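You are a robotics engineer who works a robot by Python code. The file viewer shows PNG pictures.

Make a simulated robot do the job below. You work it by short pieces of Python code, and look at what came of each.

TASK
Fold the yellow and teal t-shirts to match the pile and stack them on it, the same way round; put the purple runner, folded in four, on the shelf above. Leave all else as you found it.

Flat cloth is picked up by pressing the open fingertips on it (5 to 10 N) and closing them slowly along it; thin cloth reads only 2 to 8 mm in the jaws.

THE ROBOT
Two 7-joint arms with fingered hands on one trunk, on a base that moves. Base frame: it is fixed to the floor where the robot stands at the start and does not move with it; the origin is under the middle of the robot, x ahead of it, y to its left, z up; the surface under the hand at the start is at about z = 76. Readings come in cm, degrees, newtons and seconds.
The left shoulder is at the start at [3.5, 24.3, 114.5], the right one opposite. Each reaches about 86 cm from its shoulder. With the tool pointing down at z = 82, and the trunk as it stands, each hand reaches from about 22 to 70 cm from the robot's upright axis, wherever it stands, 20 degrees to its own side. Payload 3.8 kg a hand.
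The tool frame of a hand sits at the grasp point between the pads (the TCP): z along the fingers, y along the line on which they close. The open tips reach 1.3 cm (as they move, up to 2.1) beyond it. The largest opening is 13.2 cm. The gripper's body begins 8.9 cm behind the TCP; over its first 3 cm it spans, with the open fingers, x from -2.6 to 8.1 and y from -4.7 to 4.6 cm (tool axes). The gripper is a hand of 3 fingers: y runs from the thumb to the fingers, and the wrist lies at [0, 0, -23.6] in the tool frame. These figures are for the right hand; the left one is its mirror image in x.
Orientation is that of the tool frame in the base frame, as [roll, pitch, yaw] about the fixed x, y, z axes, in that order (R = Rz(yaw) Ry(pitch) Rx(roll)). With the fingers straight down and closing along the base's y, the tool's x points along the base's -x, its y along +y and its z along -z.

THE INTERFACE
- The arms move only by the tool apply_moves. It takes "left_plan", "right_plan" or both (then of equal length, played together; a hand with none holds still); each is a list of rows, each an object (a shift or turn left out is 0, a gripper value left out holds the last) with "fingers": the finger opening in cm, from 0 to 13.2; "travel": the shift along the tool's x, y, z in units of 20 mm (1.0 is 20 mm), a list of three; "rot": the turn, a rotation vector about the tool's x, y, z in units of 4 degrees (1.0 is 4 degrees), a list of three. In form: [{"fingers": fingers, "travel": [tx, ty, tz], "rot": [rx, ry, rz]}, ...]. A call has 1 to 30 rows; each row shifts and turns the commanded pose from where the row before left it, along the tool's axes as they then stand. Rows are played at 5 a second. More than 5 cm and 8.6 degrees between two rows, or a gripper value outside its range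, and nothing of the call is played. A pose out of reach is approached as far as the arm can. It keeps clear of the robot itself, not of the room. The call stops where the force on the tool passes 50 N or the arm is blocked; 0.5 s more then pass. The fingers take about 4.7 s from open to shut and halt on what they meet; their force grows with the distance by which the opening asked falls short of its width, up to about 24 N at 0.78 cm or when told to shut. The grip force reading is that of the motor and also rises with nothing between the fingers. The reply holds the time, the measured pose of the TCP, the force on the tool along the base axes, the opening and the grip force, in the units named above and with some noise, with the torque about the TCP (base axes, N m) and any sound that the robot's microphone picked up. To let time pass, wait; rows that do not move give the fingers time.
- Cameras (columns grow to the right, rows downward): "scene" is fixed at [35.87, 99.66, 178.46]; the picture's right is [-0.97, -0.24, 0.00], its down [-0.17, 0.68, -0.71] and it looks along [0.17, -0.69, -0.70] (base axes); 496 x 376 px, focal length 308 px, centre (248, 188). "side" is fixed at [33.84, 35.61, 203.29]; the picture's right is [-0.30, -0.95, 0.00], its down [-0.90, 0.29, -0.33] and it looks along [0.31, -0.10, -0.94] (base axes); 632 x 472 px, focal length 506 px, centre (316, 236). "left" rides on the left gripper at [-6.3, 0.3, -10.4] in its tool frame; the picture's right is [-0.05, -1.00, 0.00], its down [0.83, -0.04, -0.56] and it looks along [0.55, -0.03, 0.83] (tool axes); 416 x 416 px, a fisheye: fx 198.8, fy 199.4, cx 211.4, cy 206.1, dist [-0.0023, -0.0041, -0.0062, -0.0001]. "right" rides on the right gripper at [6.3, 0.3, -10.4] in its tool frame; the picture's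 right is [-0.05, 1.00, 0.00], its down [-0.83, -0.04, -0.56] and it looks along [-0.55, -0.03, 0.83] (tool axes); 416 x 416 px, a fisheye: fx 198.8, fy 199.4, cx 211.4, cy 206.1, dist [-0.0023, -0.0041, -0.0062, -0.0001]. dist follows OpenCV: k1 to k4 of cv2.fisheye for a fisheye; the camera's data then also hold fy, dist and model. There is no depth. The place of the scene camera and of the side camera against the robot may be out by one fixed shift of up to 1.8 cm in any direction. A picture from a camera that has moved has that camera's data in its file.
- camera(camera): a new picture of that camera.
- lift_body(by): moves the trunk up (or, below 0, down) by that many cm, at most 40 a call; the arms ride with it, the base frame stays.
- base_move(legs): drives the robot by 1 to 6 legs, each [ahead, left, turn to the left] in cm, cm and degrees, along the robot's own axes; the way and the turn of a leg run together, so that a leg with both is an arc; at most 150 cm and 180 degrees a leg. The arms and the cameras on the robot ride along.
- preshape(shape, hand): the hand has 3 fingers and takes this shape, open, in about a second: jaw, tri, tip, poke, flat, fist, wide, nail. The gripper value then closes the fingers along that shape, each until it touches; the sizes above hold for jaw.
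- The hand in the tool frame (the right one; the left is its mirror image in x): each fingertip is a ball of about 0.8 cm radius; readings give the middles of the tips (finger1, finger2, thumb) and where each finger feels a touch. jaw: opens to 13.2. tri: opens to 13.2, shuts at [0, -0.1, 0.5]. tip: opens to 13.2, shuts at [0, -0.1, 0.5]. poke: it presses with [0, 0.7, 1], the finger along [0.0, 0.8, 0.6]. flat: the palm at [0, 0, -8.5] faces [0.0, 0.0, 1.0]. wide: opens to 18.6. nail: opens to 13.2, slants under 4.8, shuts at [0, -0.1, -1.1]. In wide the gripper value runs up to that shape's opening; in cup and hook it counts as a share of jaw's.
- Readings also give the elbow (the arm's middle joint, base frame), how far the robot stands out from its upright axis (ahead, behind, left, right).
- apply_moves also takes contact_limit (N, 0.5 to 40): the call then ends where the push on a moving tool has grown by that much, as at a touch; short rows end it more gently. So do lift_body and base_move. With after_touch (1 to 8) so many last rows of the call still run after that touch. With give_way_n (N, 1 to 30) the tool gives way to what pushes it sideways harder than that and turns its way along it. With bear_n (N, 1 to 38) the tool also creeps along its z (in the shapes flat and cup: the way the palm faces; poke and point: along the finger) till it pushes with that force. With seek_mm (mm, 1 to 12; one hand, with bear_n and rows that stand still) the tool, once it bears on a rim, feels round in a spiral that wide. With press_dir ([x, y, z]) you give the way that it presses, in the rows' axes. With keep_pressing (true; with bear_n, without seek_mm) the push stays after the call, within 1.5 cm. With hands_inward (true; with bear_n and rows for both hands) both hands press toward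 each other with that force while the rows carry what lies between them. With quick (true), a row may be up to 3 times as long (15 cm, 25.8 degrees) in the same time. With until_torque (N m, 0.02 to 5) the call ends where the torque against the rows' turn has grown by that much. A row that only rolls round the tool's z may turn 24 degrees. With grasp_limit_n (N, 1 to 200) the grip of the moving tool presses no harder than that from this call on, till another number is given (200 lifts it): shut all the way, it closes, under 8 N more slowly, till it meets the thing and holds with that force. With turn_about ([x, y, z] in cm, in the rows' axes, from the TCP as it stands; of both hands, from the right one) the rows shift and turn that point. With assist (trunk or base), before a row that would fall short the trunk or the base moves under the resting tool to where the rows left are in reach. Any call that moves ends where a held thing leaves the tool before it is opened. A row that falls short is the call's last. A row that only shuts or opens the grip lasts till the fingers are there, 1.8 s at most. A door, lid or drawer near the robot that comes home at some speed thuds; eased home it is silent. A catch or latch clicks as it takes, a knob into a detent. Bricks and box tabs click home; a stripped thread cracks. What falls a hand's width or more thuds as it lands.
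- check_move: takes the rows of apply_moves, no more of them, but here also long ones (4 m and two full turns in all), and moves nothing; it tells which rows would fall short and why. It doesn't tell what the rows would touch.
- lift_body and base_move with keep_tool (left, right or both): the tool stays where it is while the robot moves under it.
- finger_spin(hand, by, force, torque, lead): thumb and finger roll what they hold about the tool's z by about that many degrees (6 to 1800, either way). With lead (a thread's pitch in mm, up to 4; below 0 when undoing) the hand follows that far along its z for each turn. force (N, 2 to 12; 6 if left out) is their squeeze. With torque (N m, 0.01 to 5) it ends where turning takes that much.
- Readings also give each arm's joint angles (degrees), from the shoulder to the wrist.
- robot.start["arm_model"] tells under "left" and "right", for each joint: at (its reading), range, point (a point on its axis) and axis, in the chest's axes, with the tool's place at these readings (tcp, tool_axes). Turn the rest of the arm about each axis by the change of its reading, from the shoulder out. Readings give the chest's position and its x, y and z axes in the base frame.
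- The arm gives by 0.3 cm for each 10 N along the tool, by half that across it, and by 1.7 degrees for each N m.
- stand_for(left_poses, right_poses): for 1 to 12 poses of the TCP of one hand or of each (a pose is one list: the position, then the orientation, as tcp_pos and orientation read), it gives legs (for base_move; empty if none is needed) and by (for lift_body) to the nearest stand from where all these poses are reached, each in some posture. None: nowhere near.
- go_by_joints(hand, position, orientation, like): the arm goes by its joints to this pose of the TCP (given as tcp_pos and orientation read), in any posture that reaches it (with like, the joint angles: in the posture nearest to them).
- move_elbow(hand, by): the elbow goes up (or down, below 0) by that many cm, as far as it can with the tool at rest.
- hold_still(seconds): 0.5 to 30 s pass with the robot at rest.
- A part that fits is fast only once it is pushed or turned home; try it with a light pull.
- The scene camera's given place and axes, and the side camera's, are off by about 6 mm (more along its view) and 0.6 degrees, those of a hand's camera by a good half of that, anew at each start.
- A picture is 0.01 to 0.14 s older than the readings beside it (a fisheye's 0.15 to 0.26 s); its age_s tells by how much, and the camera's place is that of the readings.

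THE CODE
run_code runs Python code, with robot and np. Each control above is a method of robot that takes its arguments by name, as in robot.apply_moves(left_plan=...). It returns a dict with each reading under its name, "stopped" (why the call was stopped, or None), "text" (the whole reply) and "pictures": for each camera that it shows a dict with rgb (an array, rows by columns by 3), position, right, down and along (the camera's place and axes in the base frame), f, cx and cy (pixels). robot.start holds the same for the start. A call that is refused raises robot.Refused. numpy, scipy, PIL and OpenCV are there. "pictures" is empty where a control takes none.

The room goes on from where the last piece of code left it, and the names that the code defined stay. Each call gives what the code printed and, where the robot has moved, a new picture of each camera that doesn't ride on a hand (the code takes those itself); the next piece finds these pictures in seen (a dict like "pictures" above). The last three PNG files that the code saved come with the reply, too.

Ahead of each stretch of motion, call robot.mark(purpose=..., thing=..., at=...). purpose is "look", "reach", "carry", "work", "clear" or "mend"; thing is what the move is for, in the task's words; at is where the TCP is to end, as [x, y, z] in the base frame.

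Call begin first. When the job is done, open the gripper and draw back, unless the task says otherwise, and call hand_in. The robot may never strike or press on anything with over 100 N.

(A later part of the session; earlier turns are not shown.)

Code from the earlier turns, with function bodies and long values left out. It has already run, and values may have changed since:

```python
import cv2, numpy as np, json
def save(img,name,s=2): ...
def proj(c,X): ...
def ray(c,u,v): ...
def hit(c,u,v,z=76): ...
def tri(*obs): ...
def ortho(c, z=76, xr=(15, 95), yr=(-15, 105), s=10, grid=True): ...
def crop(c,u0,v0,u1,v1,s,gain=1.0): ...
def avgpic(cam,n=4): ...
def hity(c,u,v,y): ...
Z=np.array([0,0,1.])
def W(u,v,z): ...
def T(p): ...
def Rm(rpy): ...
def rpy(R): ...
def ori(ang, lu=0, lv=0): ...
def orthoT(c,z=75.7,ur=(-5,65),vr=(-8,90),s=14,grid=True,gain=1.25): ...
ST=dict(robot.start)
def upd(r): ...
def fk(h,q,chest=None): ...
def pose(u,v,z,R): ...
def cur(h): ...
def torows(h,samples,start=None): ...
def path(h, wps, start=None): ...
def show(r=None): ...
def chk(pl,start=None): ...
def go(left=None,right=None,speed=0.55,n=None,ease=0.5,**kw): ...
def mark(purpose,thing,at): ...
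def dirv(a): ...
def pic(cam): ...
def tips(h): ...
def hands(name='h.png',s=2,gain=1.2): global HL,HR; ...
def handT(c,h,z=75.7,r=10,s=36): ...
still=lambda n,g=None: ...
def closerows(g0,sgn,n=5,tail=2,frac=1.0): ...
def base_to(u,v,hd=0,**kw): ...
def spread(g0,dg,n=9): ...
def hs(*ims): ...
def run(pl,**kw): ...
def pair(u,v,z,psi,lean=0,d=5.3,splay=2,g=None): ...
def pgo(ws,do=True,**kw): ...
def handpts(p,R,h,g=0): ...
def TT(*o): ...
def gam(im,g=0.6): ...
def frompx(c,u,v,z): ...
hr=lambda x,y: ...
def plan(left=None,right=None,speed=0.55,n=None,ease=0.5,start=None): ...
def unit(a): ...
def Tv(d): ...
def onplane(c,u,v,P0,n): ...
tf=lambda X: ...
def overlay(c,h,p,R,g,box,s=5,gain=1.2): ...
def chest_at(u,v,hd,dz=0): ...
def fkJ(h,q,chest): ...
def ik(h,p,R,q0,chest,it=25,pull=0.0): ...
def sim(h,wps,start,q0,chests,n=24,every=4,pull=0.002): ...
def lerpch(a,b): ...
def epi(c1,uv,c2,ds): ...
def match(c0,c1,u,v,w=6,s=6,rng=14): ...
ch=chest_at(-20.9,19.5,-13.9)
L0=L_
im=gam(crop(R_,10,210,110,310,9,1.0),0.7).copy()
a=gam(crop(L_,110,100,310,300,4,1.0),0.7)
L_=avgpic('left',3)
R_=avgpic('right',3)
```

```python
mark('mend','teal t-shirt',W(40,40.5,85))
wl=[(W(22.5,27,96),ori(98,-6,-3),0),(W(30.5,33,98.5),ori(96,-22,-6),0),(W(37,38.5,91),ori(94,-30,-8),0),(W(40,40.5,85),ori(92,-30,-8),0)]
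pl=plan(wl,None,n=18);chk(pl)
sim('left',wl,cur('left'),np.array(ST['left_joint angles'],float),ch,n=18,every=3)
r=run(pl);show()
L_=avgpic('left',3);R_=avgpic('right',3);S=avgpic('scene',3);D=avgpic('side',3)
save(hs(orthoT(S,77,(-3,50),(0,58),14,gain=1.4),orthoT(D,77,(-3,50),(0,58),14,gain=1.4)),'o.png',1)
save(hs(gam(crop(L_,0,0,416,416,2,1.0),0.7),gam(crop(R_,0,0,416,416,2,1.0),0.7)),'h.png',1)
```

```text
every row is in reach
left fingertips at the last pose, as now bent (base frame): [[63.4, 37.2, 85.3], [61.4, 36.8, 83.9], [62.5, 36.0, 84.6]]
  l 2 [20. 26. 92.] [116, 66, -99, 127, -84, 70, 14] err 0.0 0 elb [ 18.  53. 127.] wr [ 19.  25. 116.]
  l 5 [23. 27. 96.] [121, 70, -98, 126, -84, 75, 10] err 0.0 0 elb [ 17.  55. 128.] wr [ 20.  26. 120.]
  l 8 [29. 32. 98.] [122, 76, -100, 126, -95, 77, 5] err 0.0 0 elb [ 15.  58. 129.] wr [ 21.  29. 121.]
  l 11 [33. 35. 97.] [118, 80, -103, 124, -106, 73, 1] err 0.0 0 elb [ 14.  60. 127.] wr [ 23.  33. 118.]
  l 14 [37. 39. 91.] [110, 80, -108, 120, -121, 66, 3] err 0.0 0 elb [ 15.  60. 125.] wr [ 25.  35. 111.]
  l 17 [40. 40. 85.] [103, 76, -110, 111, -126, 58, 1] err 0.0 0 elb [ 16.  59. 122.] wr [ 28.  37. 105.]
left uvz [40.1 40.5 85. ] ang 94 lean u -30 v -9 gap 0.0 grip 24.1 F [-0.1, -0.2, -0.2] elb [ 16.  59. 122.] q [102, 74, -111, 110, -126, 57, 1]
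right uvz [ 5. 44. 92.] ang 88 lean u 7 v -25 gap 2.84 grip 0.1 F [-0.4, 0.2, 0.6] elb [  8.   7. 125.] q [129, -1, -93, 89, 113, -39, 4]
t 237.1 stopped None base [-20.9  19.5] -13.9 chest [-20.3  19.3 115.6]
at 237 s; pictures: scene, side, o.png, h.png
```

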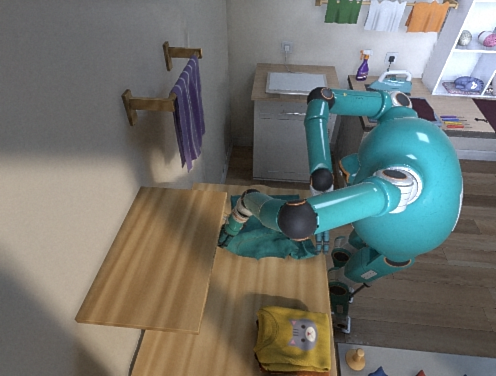

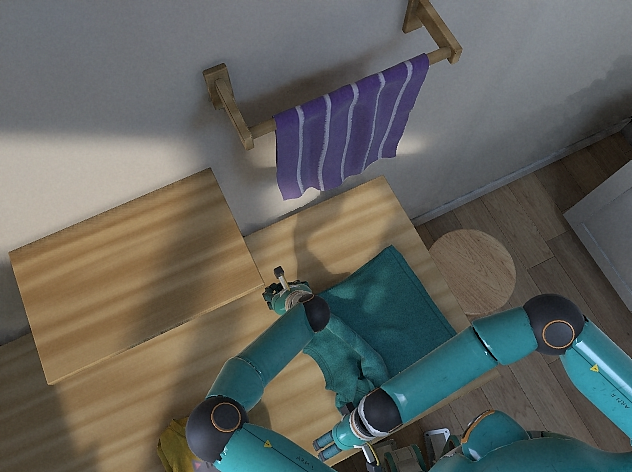

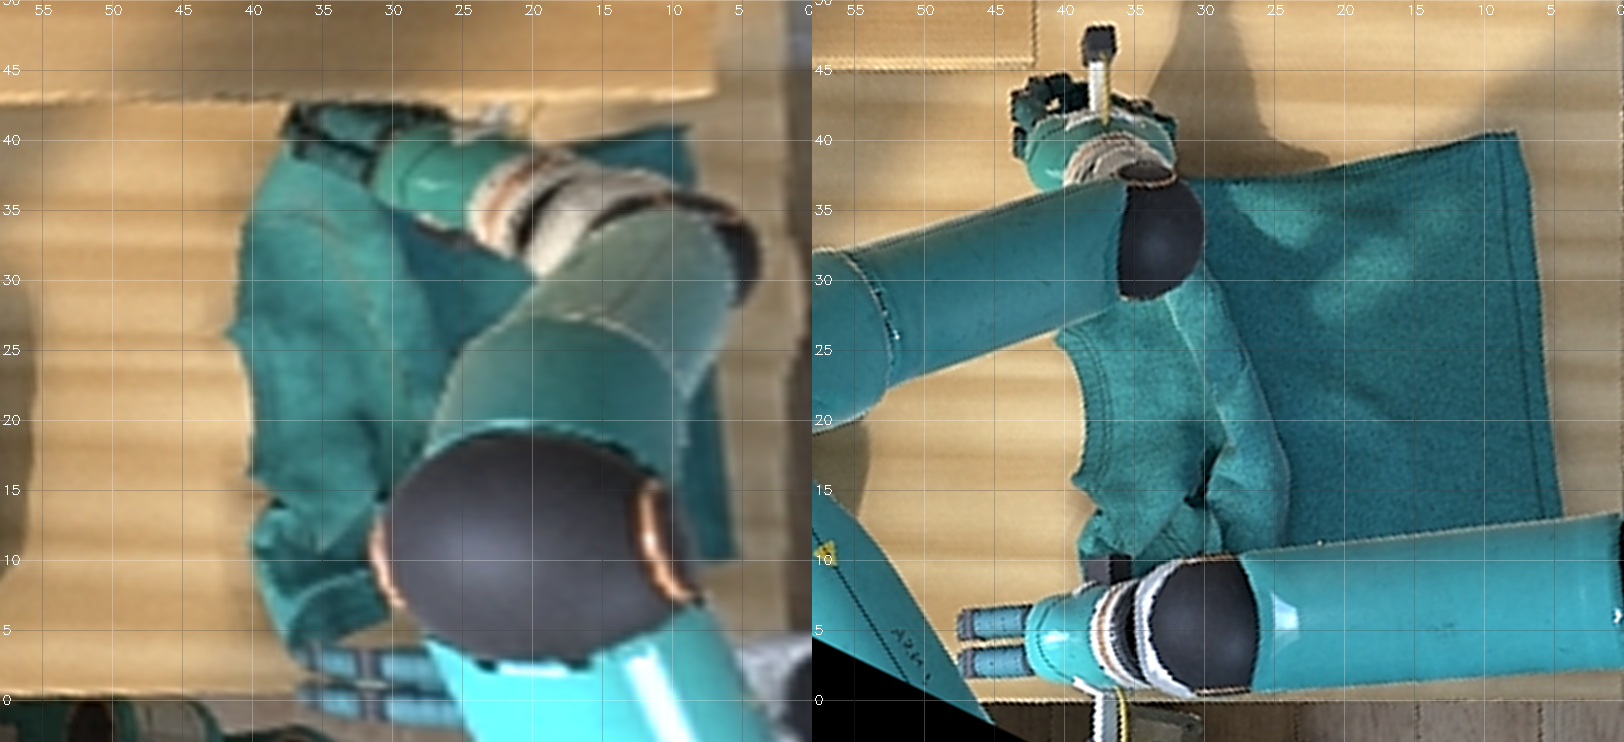

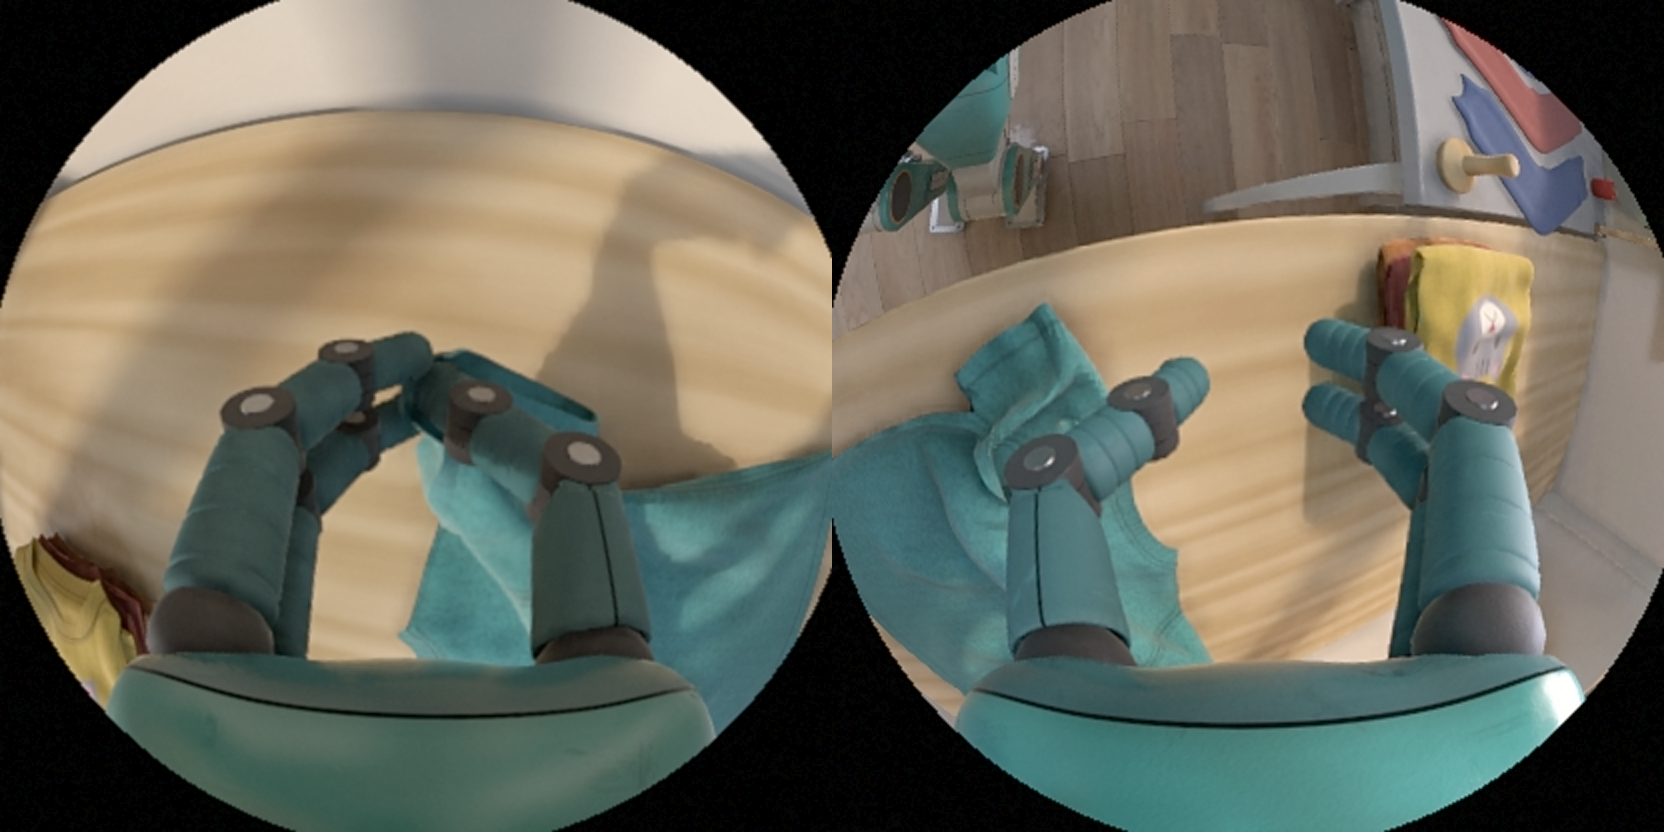

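```python
R_=avgpic('right',6);S=avgpic('scene',6)
save(hs(orthoT(R_,77,(-2,22),(22,46),32,gain=1.5),orthoT(S,77,(-2,22),(22,46),32,gain=1.5)),'o.png',1)
save(gam(crop(R_,40,135,180,275,7,1.0),0.7),'r.png',1)
```

```text
at 237 s; pictures: o.png, r.png
```

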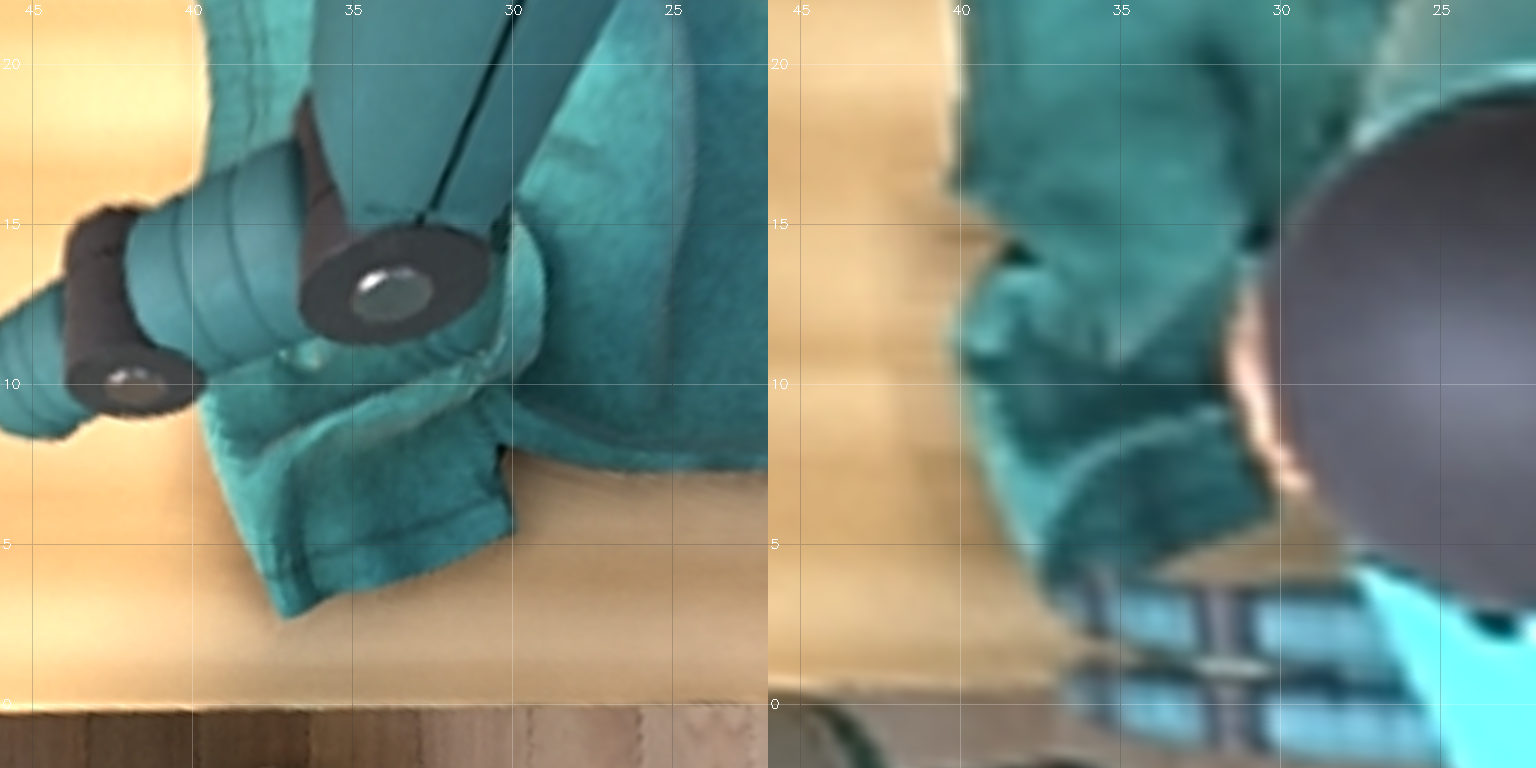

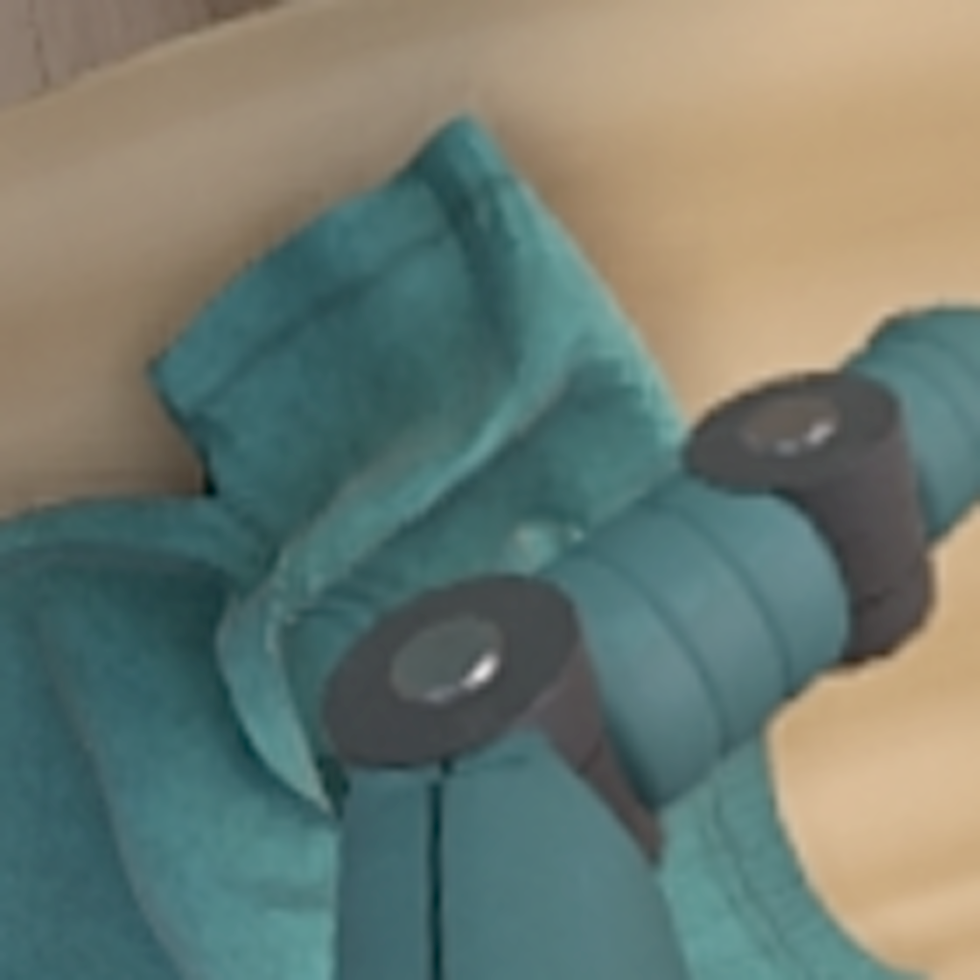

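```python
mark('reach','teal t-shirt collar',W(16.2,38.6,84))
wr=[(W(11,41,90),ori(90,0,-18),3.0),(W(16.0,38.8,84),ori(90,-6,-8),3.0)]
pl=plan(None,wr,n=8);chk(pl)
r=run(pl)
r=base_to(-20,23,0,keep_tool='both');show()
R_=avgpic('right',4)
save(hs(handT(R_,'right',76.8,8,45),gam(crop(R_,110,90,310,290,3.6,1.0),0.7)),'o.png',1)
```

```text
every row is in reach
right fingertips at the last pose, as now bent (base frame): [[37.1, 33.5, 83.7], [39.5, 33.9, 84.0], [39.0, 29.1, 83.2]]
leg [ 0.5  3.6 13.9] None
left uvz [40.1 40.5 85.1] ang 94 lean u -30 v -9 gap 0.0 grip 23.8 F [0.0, -0.4, 0.1] elb [ 15.  59. 121.] q [106, 50, -107, 97, -120, 58, -4]
right uvz [16.  38.8 84.1] ang 91 lean u -6 v -8 gap 2.84 grip 0.0 F [-0.6, -0.1, 0.5] elb [ 13.  13. 127.] q [131, 8, -115, 93, 106, -38, 13]
t 242.1 stopped None base [-20.2  23. ] 0.9 chest [-19.3  22.9 115.5]
at 242 s; pictures: scene, side, o.png
```

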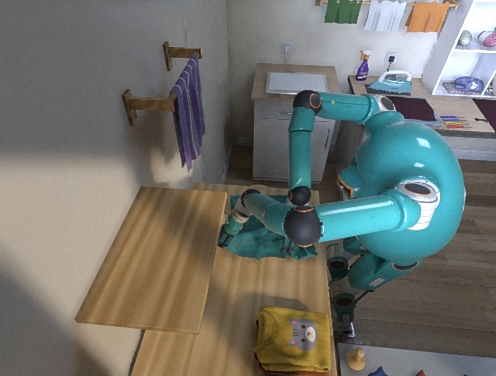

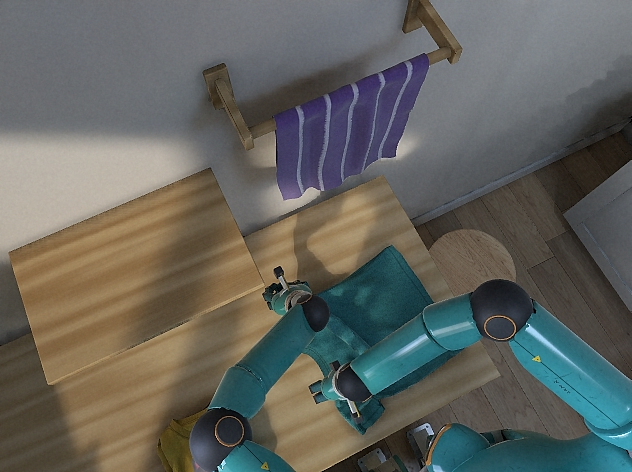

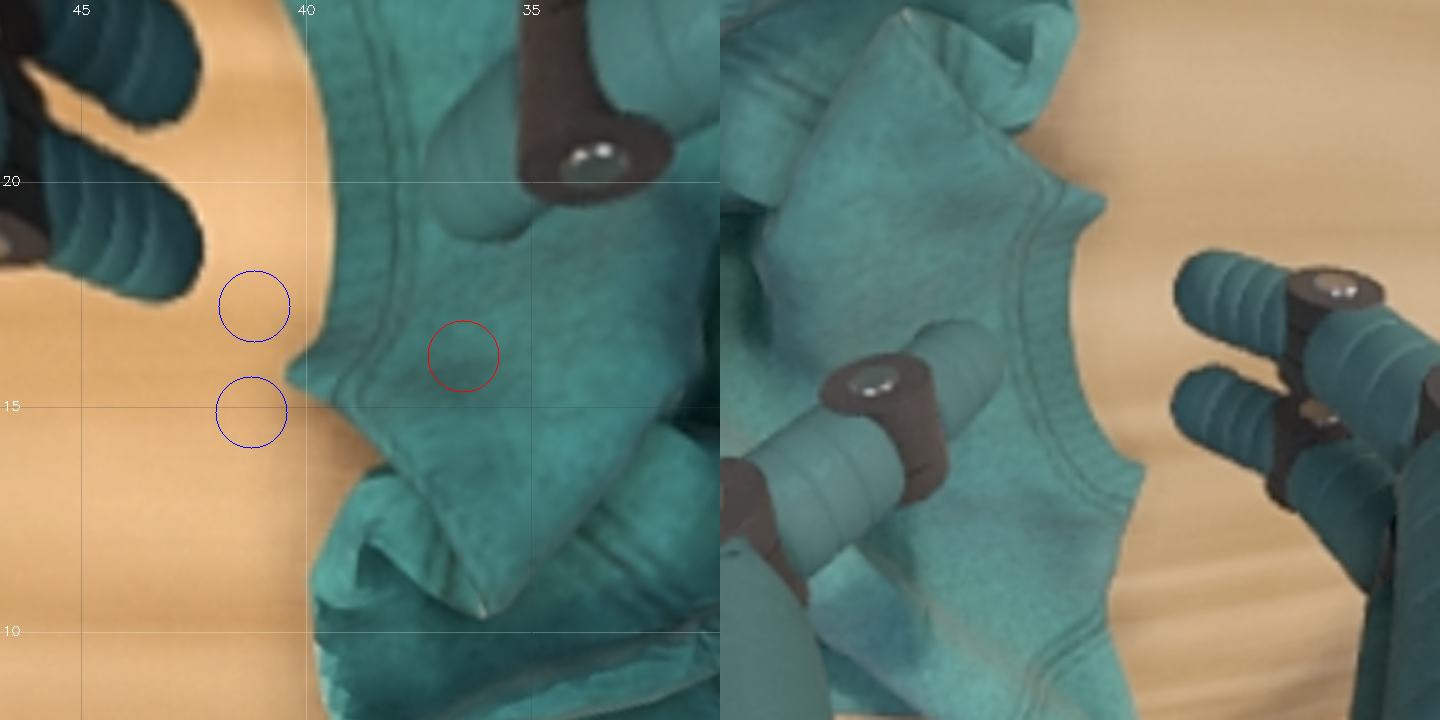

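```python
mark('reach','teal t-shirt collar',W(16.3,39,77.9))
r=go(None,[(W(16.3,38.9,78.1),ori(92,-3,-2),2.9)],n=5)
r=upd(robot.apply_moves(right_plan=still(4,2.9),bear_n=6));show()
r=upd(robot.apply_moves(right_plan=closerows(2.9,-1,frac=0.55),bear_n=6));show()
R_=avgpic('right',3)
save(gam(crop(R_,110,90,310,290,4,1.0),0.7),'r.png',1)
```

```text
left uvz [40.1 40.5 85. ] ang 94 lean u -30 v -9 gap 0.0 grip 23.7 F [0.0, -0.3, 0.0] elb [ 15.  59. 120.] q [106, 50, -107, 97, -120, 58, -4]
right uvz [16.3 38.9 77.9] ang 92 lean u -3 v -2 gap 2.84 grip 0.1 F [-0.9, -0.7, 5.5] elb [ 13.  16. 121.] q [122, 0, -116, 80, 110, -45, 3]
t 244.8 stopped None base [-20.2  23. ] 0.9 chest [-19.3  23.  115.5]
left uvz [40.1 40.5 85. ] ang 94 lean u -30 v -9 gap 0.0 grip 24.3 F [0.1, -0.3, -0.1] elb [ 15.  59. 120.] q [106, 50, -107, 97, -120, 58, -4]
right uvz [16.4 38.3 78. ] ang 92 lean u -3 v -2 gap 0.0 grip 4.8 F [-0.6, -0.8, 7.2] elb [ 14.  15. 121.] q [122, 2, -117, 82, 109, -45, 4]
t 246.8 stopped None base [-20.2  23. ] 0.9 chest [-19.3  23.  115.5]
at 247 s; pictures: scene, side, r.png
```

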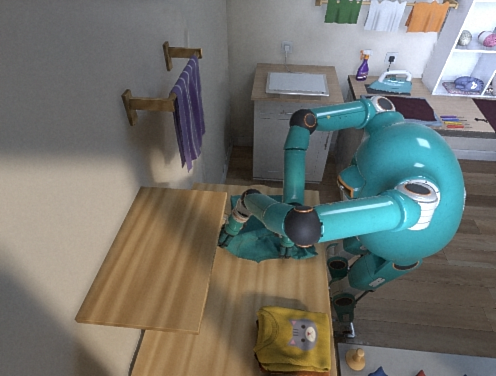

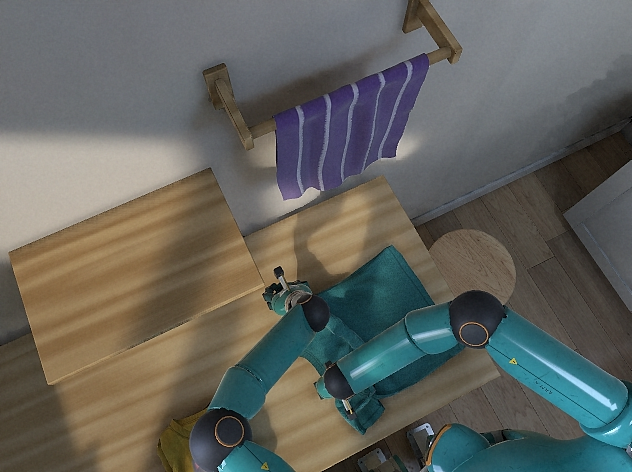

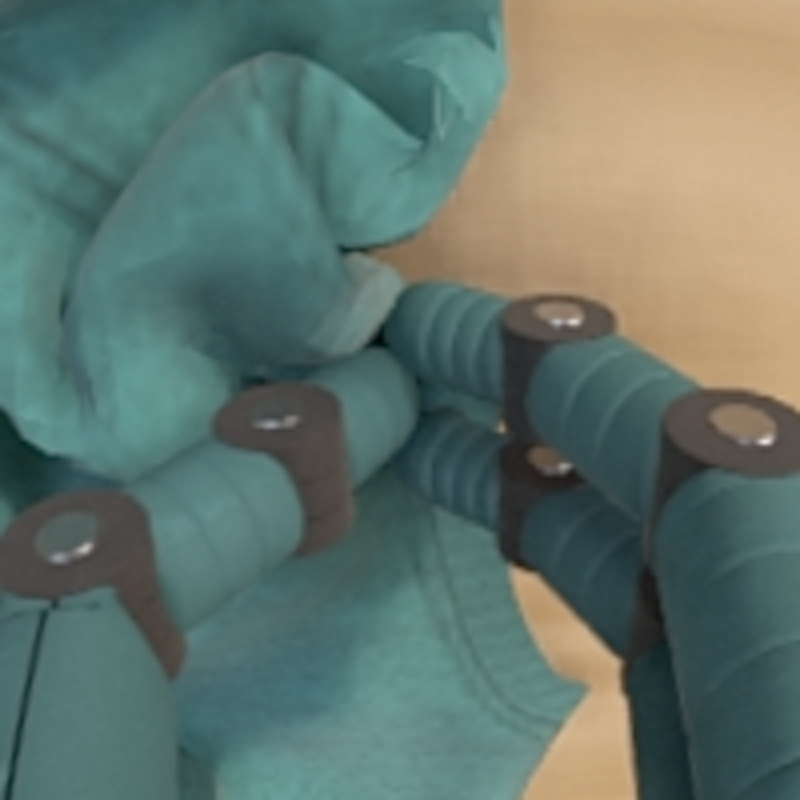

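```python
r=go(None,[(W(16.4,38.5,80.2),ori(92,-3,-2),0)],n=3);show()
R_=avgpic('right',3)
save(hs(handT(R_,'right',76.8,8,50),gam(crop(R_,110,90,310,290,4,1.0),0.7)),'r.png',1)
```

```text
left uvz [40.1 40.5 85.1] ang 94 lean u -30 v -9 gap 0.0 grip 24.5 F [0.0, -0.3, 0.0] elb [ 15.  59. 120.] q [106, 50, -107, 97, -120, 58, -4]
right uvz [16.4 38.4 80. ] ang 92 lean u -3 v -2 gap 0.0 grip 24.3 F [-0.5, -0.3, 0.3] elb [ 14.  15. 123.] q [124, 3, -115, 84, 110, -46, 4]
t 248.5 stopped None base [-20.2  23. ] 0.9 chest [-19.2  23.  115.5]
at 249 s; pictures: scene, side, r.png
```

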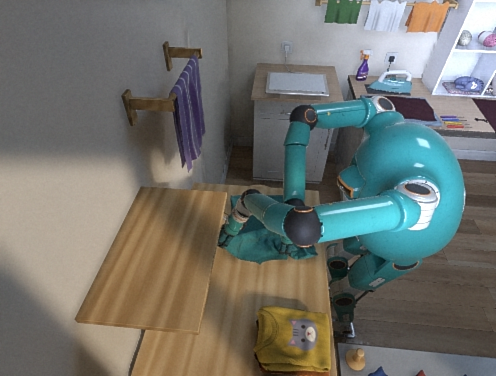

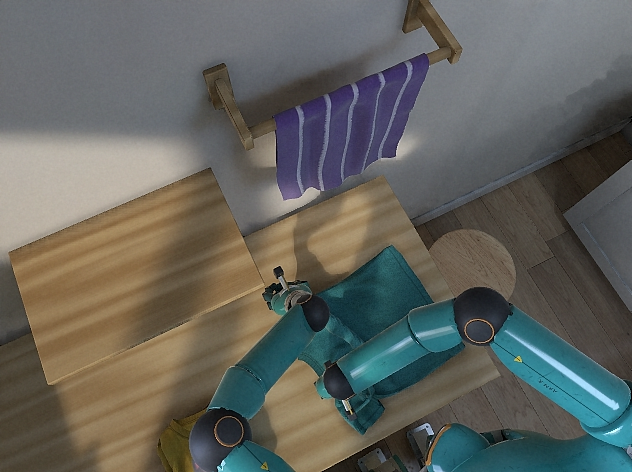

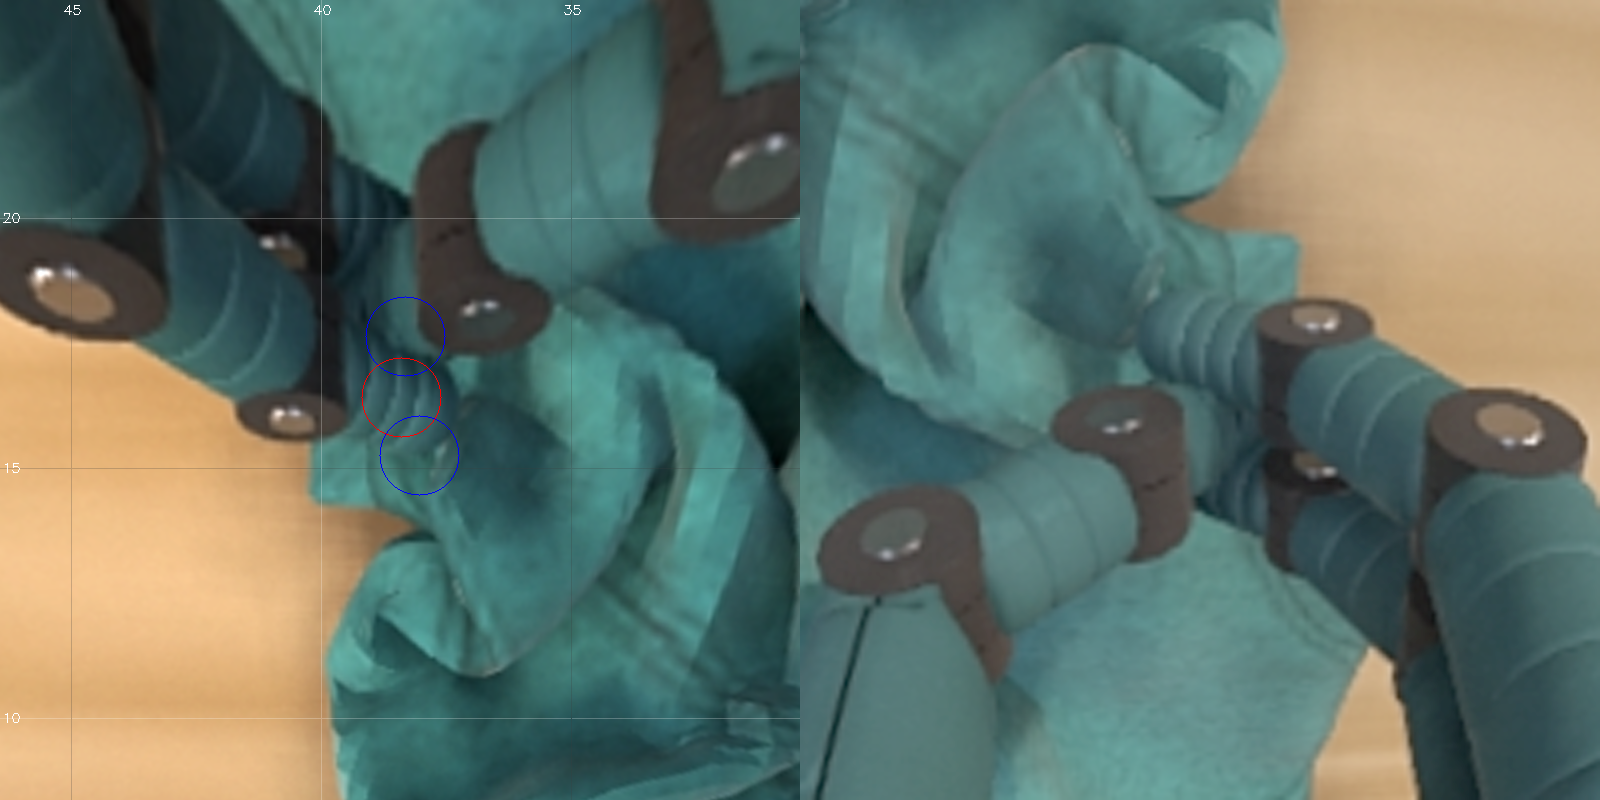

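```python
mark('mend','teal t-shirt collar',W(19.5,50,78))
r=go(None,[(W(16.7,38.2,78.3),ori(92,-3,-3),0)],n=2)
r=upd(robot.apply_moves(right_plan=still(2),bear_n=4))
z0=T(cur('right')[0])[2];print(z0)
r=go(None,[(W(19.6,48.5,z0),ori(88,-6,-12),0)],n=14,bear_n=4,keep_pressing=True);show()
R_=avgpic('right',3);D=avgpic('side',3);S=avgpic('scene',3)
save(hs(orthoT(S,77,(-3,50),(0,58),14,gain=1.4),orthoT(D,77,(-3,50),(0,58),14,gain=1.4)),'o.png',1)
save(hs(gam(crop(pic('left'),0,0,416,416,2,1.0),0.7),gam(crop(R_,0,0,416,416,2,1.0),0.7)),'h.png',1)
```

```text
78.01
left uvz [40.1 40.5 85. ] ang 94 lean u -30 v -9 gap 0.0 grip 24.2 F [0.1, -0.2, 0.1] elb [ 15.  59. 120.] q [106, 50, -107, 97, -120, 58, -4]
right uvz [19.6 48.6 77.9] ang 89 lean u -6 v -12 gap 0.0 grip 23.5 F [-0.7, -0.4, 0.8] elb [ 12.  18. 116.] q [115, -8, -110, 60, 106, -45, 0]
t 253.6 stopped None base [-20.2  23. ] 0.9 chest [-19.2  23.  115.5]
at 254 s; pictures: scene, side, o.png, h.png
```

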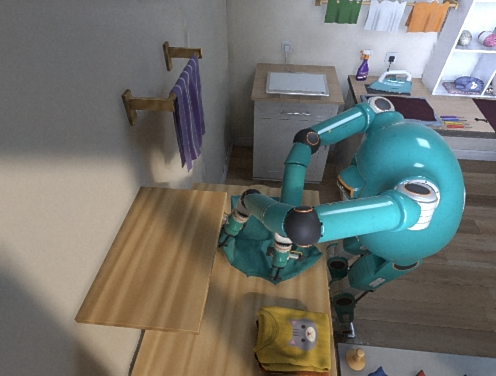

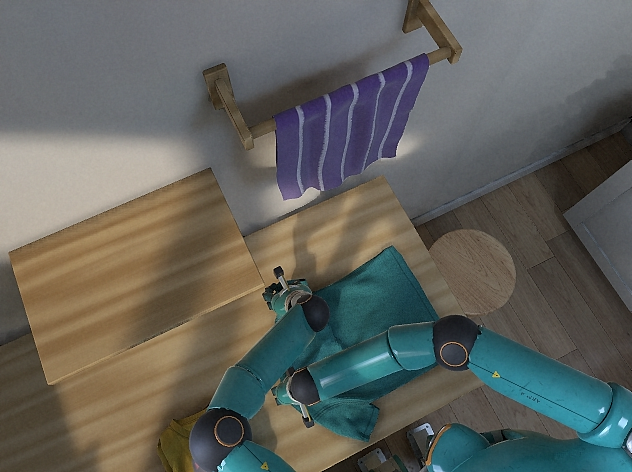

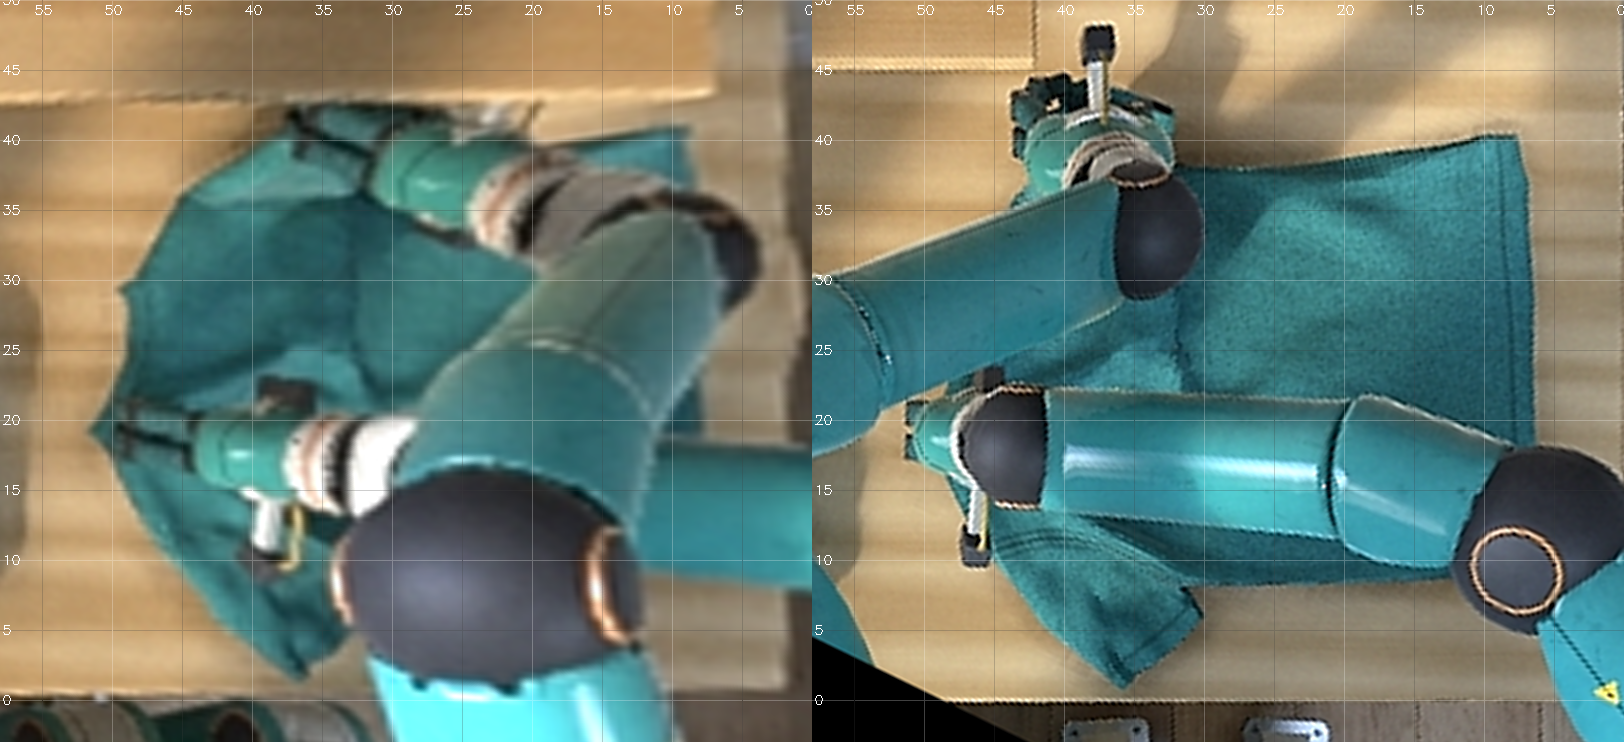

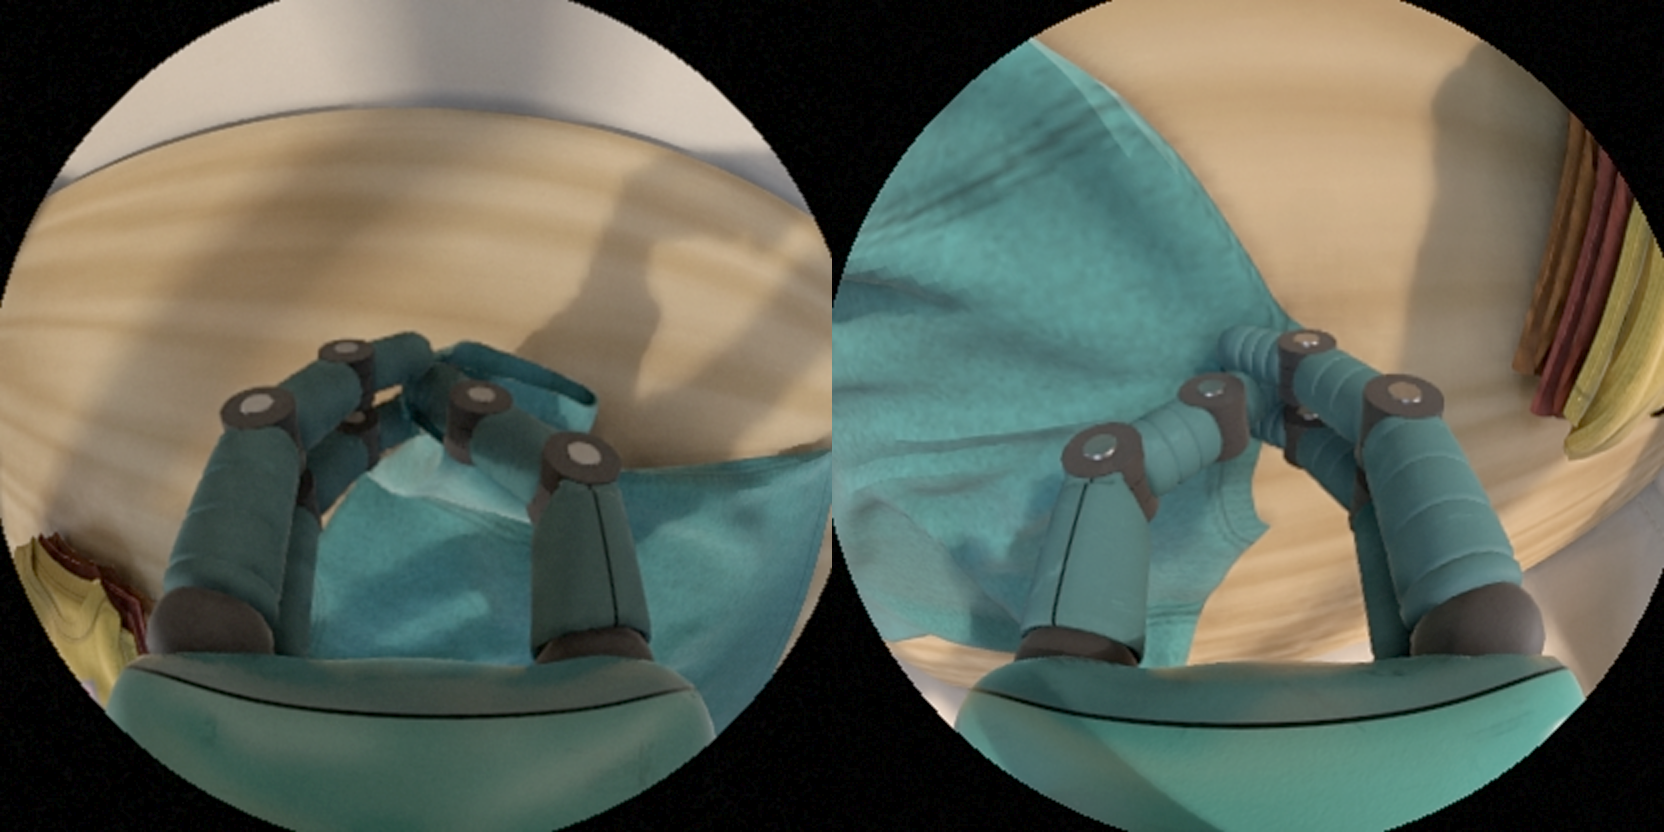

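```python
mark('work','teal t-shirt sleeve',W(46.3,42.5,80.5))
r=go([(W(44,42.5,83),ori(85,-28,-8),0),(W(46.3,42.5,80.5),ori(75,-26,-8),0)],None,n=7)
mark('reach','teal t-shirt hem',W(38.5,11,84))
wr=[(W(19.8,48.3,82),ori(90,-6,-12),0.3),(W(23,38,88),ori(110,-8,-12),1.5),(W(32,20,89),ori(150,-8,-5),2.6),(W(38.5,11,84.5),ori(180,-5,0),2.6)]
pl=plan(None,wr,n=18);chk(pl)
ch=chest_at(-20.2,23,0.9)
sim('right',wr,cur('right'),np.array(ST['right_joint angles'],float),ch,n=18,every=3)
show()
D=avgpic('side',3);S=avgpic('scene',3)
save(hs(orthoT(S,77,(-3,50),(0,58),14,gain=1.4),orthoT(D,77,(-3,50),(0,58),14,gain=1.4)),'o.png',1)
save(hs(gam(crop(pic('left'),0,0,416,416,2,1.0),0.7),gam(crop(pic('right'),0,0,416,416,2,1.0),0.7)),'h.png',1)
```

```text
every row is in reach
right fingertips at the last pose, as now bent (base frame): [[65.4, 5.9, 84.2], [64.9, 8.3, 84.1], [64.8, 7.1, 84.3]]
  r 2 [21. 45. 86.] [123, 6, -105, 76, 105, -48, -6] err 0.0 0 elb [ 14.  14. 122.] wr [ 18.  40. 109.]
  r 5 [24. 36. 88.] [124, 22, -106, 91, 101, -48, -23] err 0.0 0 elb [ 16.   5. 126.] wr [ 21.  31. 111.]
  r 8 [28. 28. 89.] [121, 33, -106, 95, 101, -52, -48] err 0.0 0 elb [ 17.  -1. 125.] wr [ 25.  24. 112.]
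  r 11 [31. 21. 89.] [118, 41, -106, 93, 100, -56, -74] err 0.0 0 elb [ 17.  -6. 125.] wr [ 28.  19. 112.]
  r 14 [35. 15. 88.] [113, 44, -104, 86, 102, -60, -101] err 0.0 0 elb [ 16.  -8. 123.] wr [ 32.  14. 111.]
  r 17 [38. 11. 84.] [107, 43, -103, 75, 101, -63, -127] err 0.0 0 elb [ 17.  -8. 120.] wr [ 36.  11. 108.]
left uvz [46.3 42.5 80.5] ang 78 lean u -26 v -9 gap 0.0 grip 23.9 F [0.0, -0.5, 0.3] elb [ 16.  56. 117.] q [101, 42, -108, 72, -108, 50, -39]
right uvz [19.6 48.6 77.8] ang 89 lean u -6 v -12 gap 0.0 grip 24.1 F [-0.7, -0.3, 3.1] elb [ 12.  18. 116.] q [114, -8, -110, 60, 106, -45, 0]
t 255.6 stopped None base [-20.2  23. ] 0.9 chest [-19.3  23.  115.5]
at 256 s; pictures: scene, side, o.png, h.png
```

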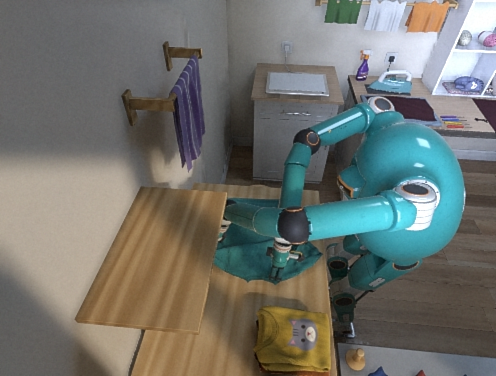

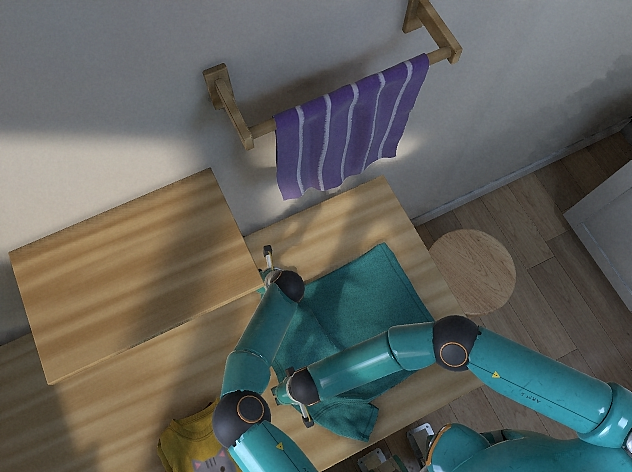

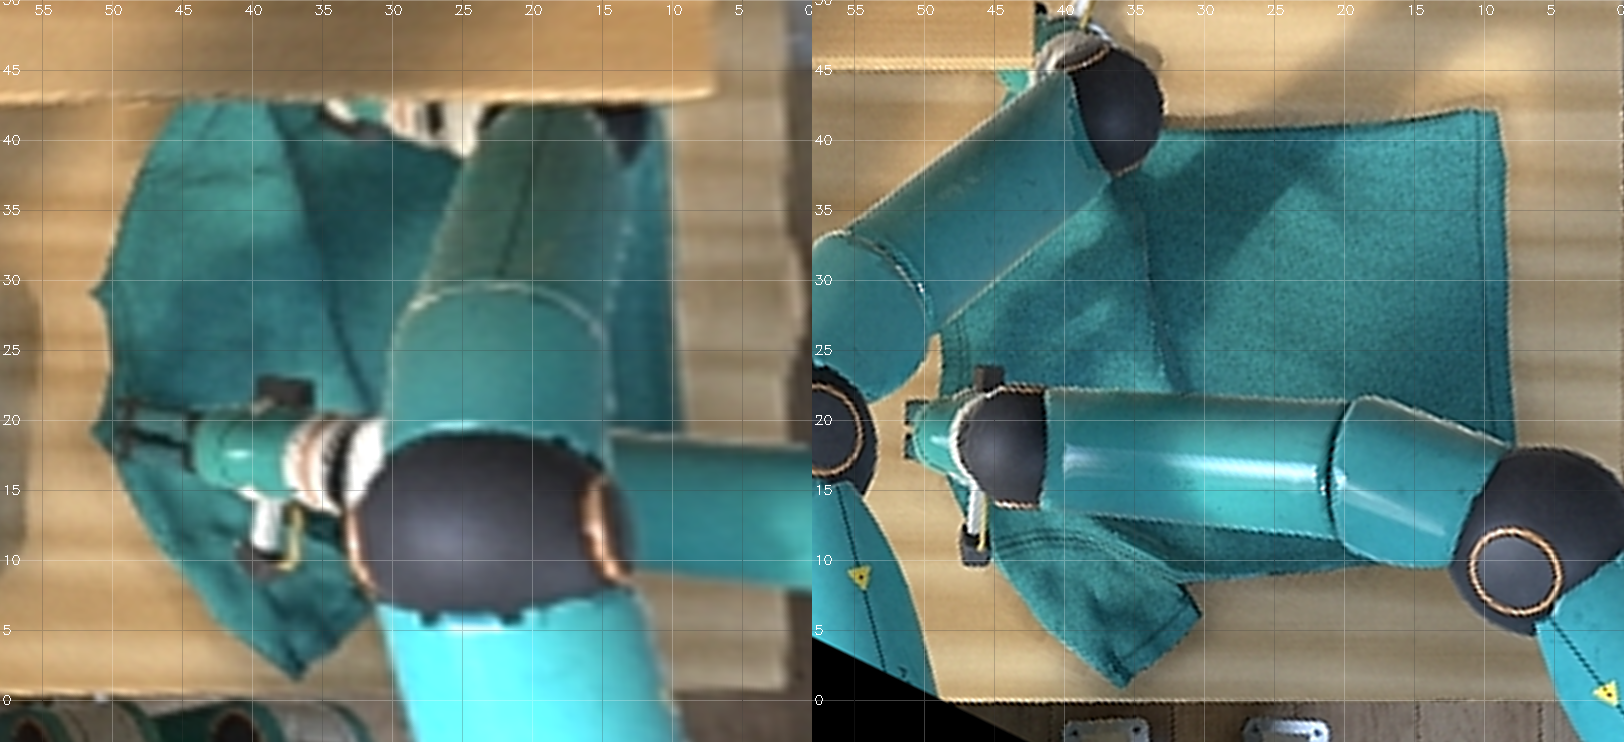

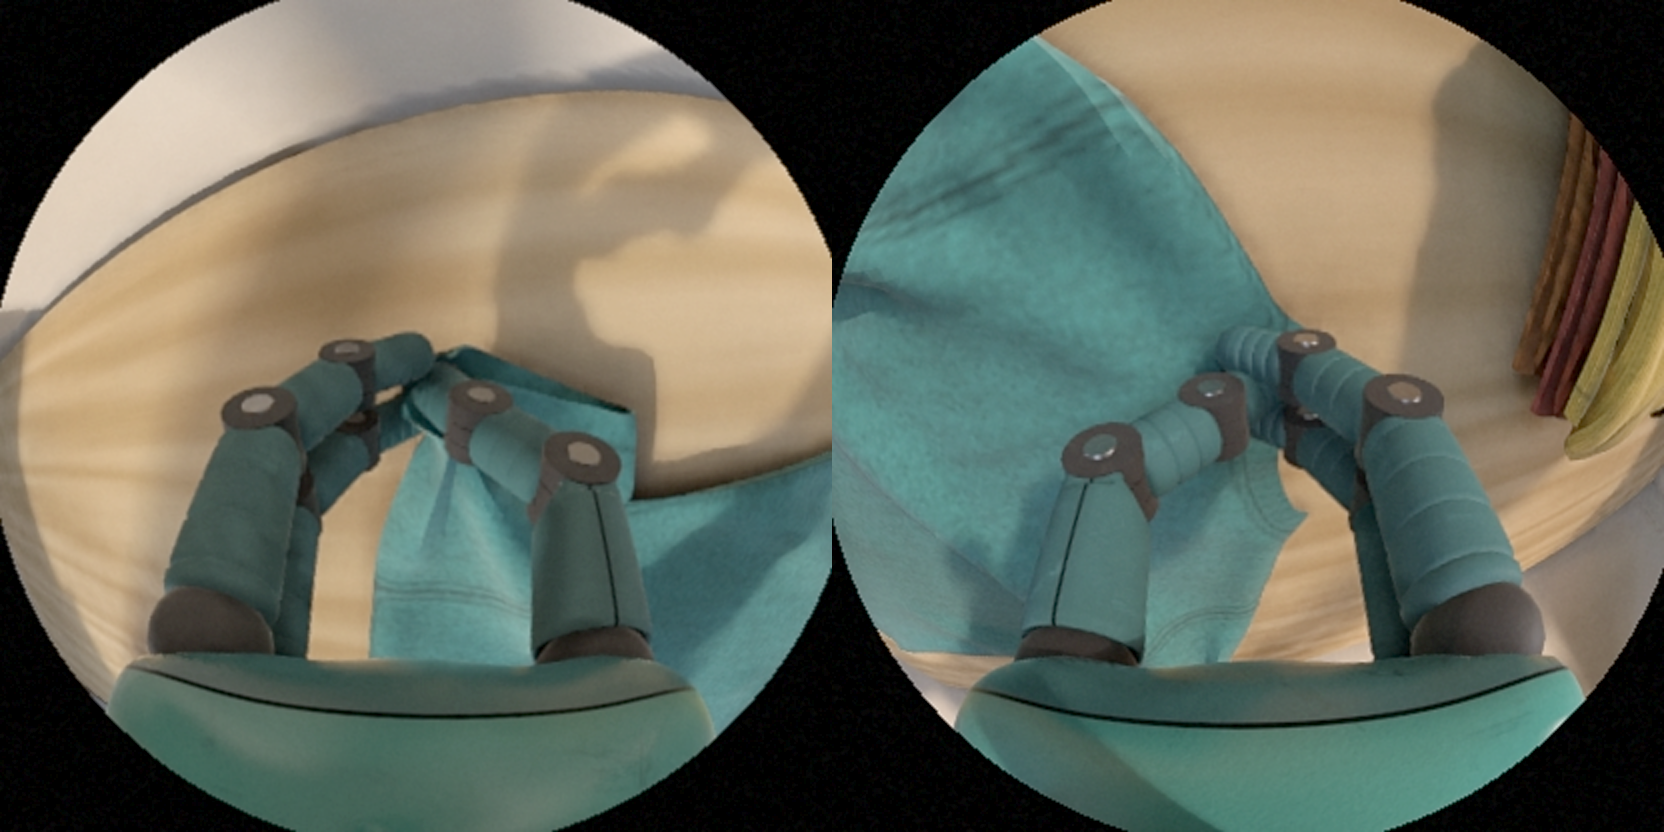

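```python
mark('reach','teal t-shirt hem',W(41.3,12.2,83.5))
wr=[(W(19.8,48.3,82),ori(90,-6,-12),0.3),(W(23.5,38,88),ori(110,-8,-12),1.5),(W(34,20,89),ori(150,-8,-5),2.6),(W(41.3,12.2,83.5),ori(182,-4,0),2.6)]
pl=plan(None,wr,n=18);chk(pl)
r=run(pl);show()
D=avgpic('side',4);S=avgpic('scene',4);R_=avgpic('right',3)
save(hs(orthoT(S,76.8,(-3,50),(0,58),14,gain=1.4),orthoT(D,76.8,(-3,50),(0,58),14,gain=1.4)),'o.png',1)
save(hs(handT(R_,'right',76.6,8,50),gam(crop(R_,0,0,416,416,800/416,1.0),0.7)),'h.png',1)
```

```text
every row is in reach
right fingertips at the last pose, as now bent (base frame): [[68.0, 7.6, 83.2], [67.4, 9.9, 83.1], [67.4, 8.7, 83.2]]
left uvz [46.3 42.5 80.5] ang 78 lean u -26 v -9 gap 0.0 grip 23.7 F [0.0, -0.4, 0.1] elb [ 16.  56. 117.] q [101, 42, -108, 72, -108, 50, -39]
right uvz [41.2 12.2 83.4] ang -178 lean u -4 v -0 gap 2.63 grip 0.0 F [-0.9, -0.1, 0.1] elb [ 17.  -5. 118.] q [105, 35, -103, 61, 106, -64, -137]
t 259.9 stopped None base [-20.2  23. ] 0.9 chest [-19.2  23.  115.5]
at 260 s; pictures: scene, side, o.png, h.png
```

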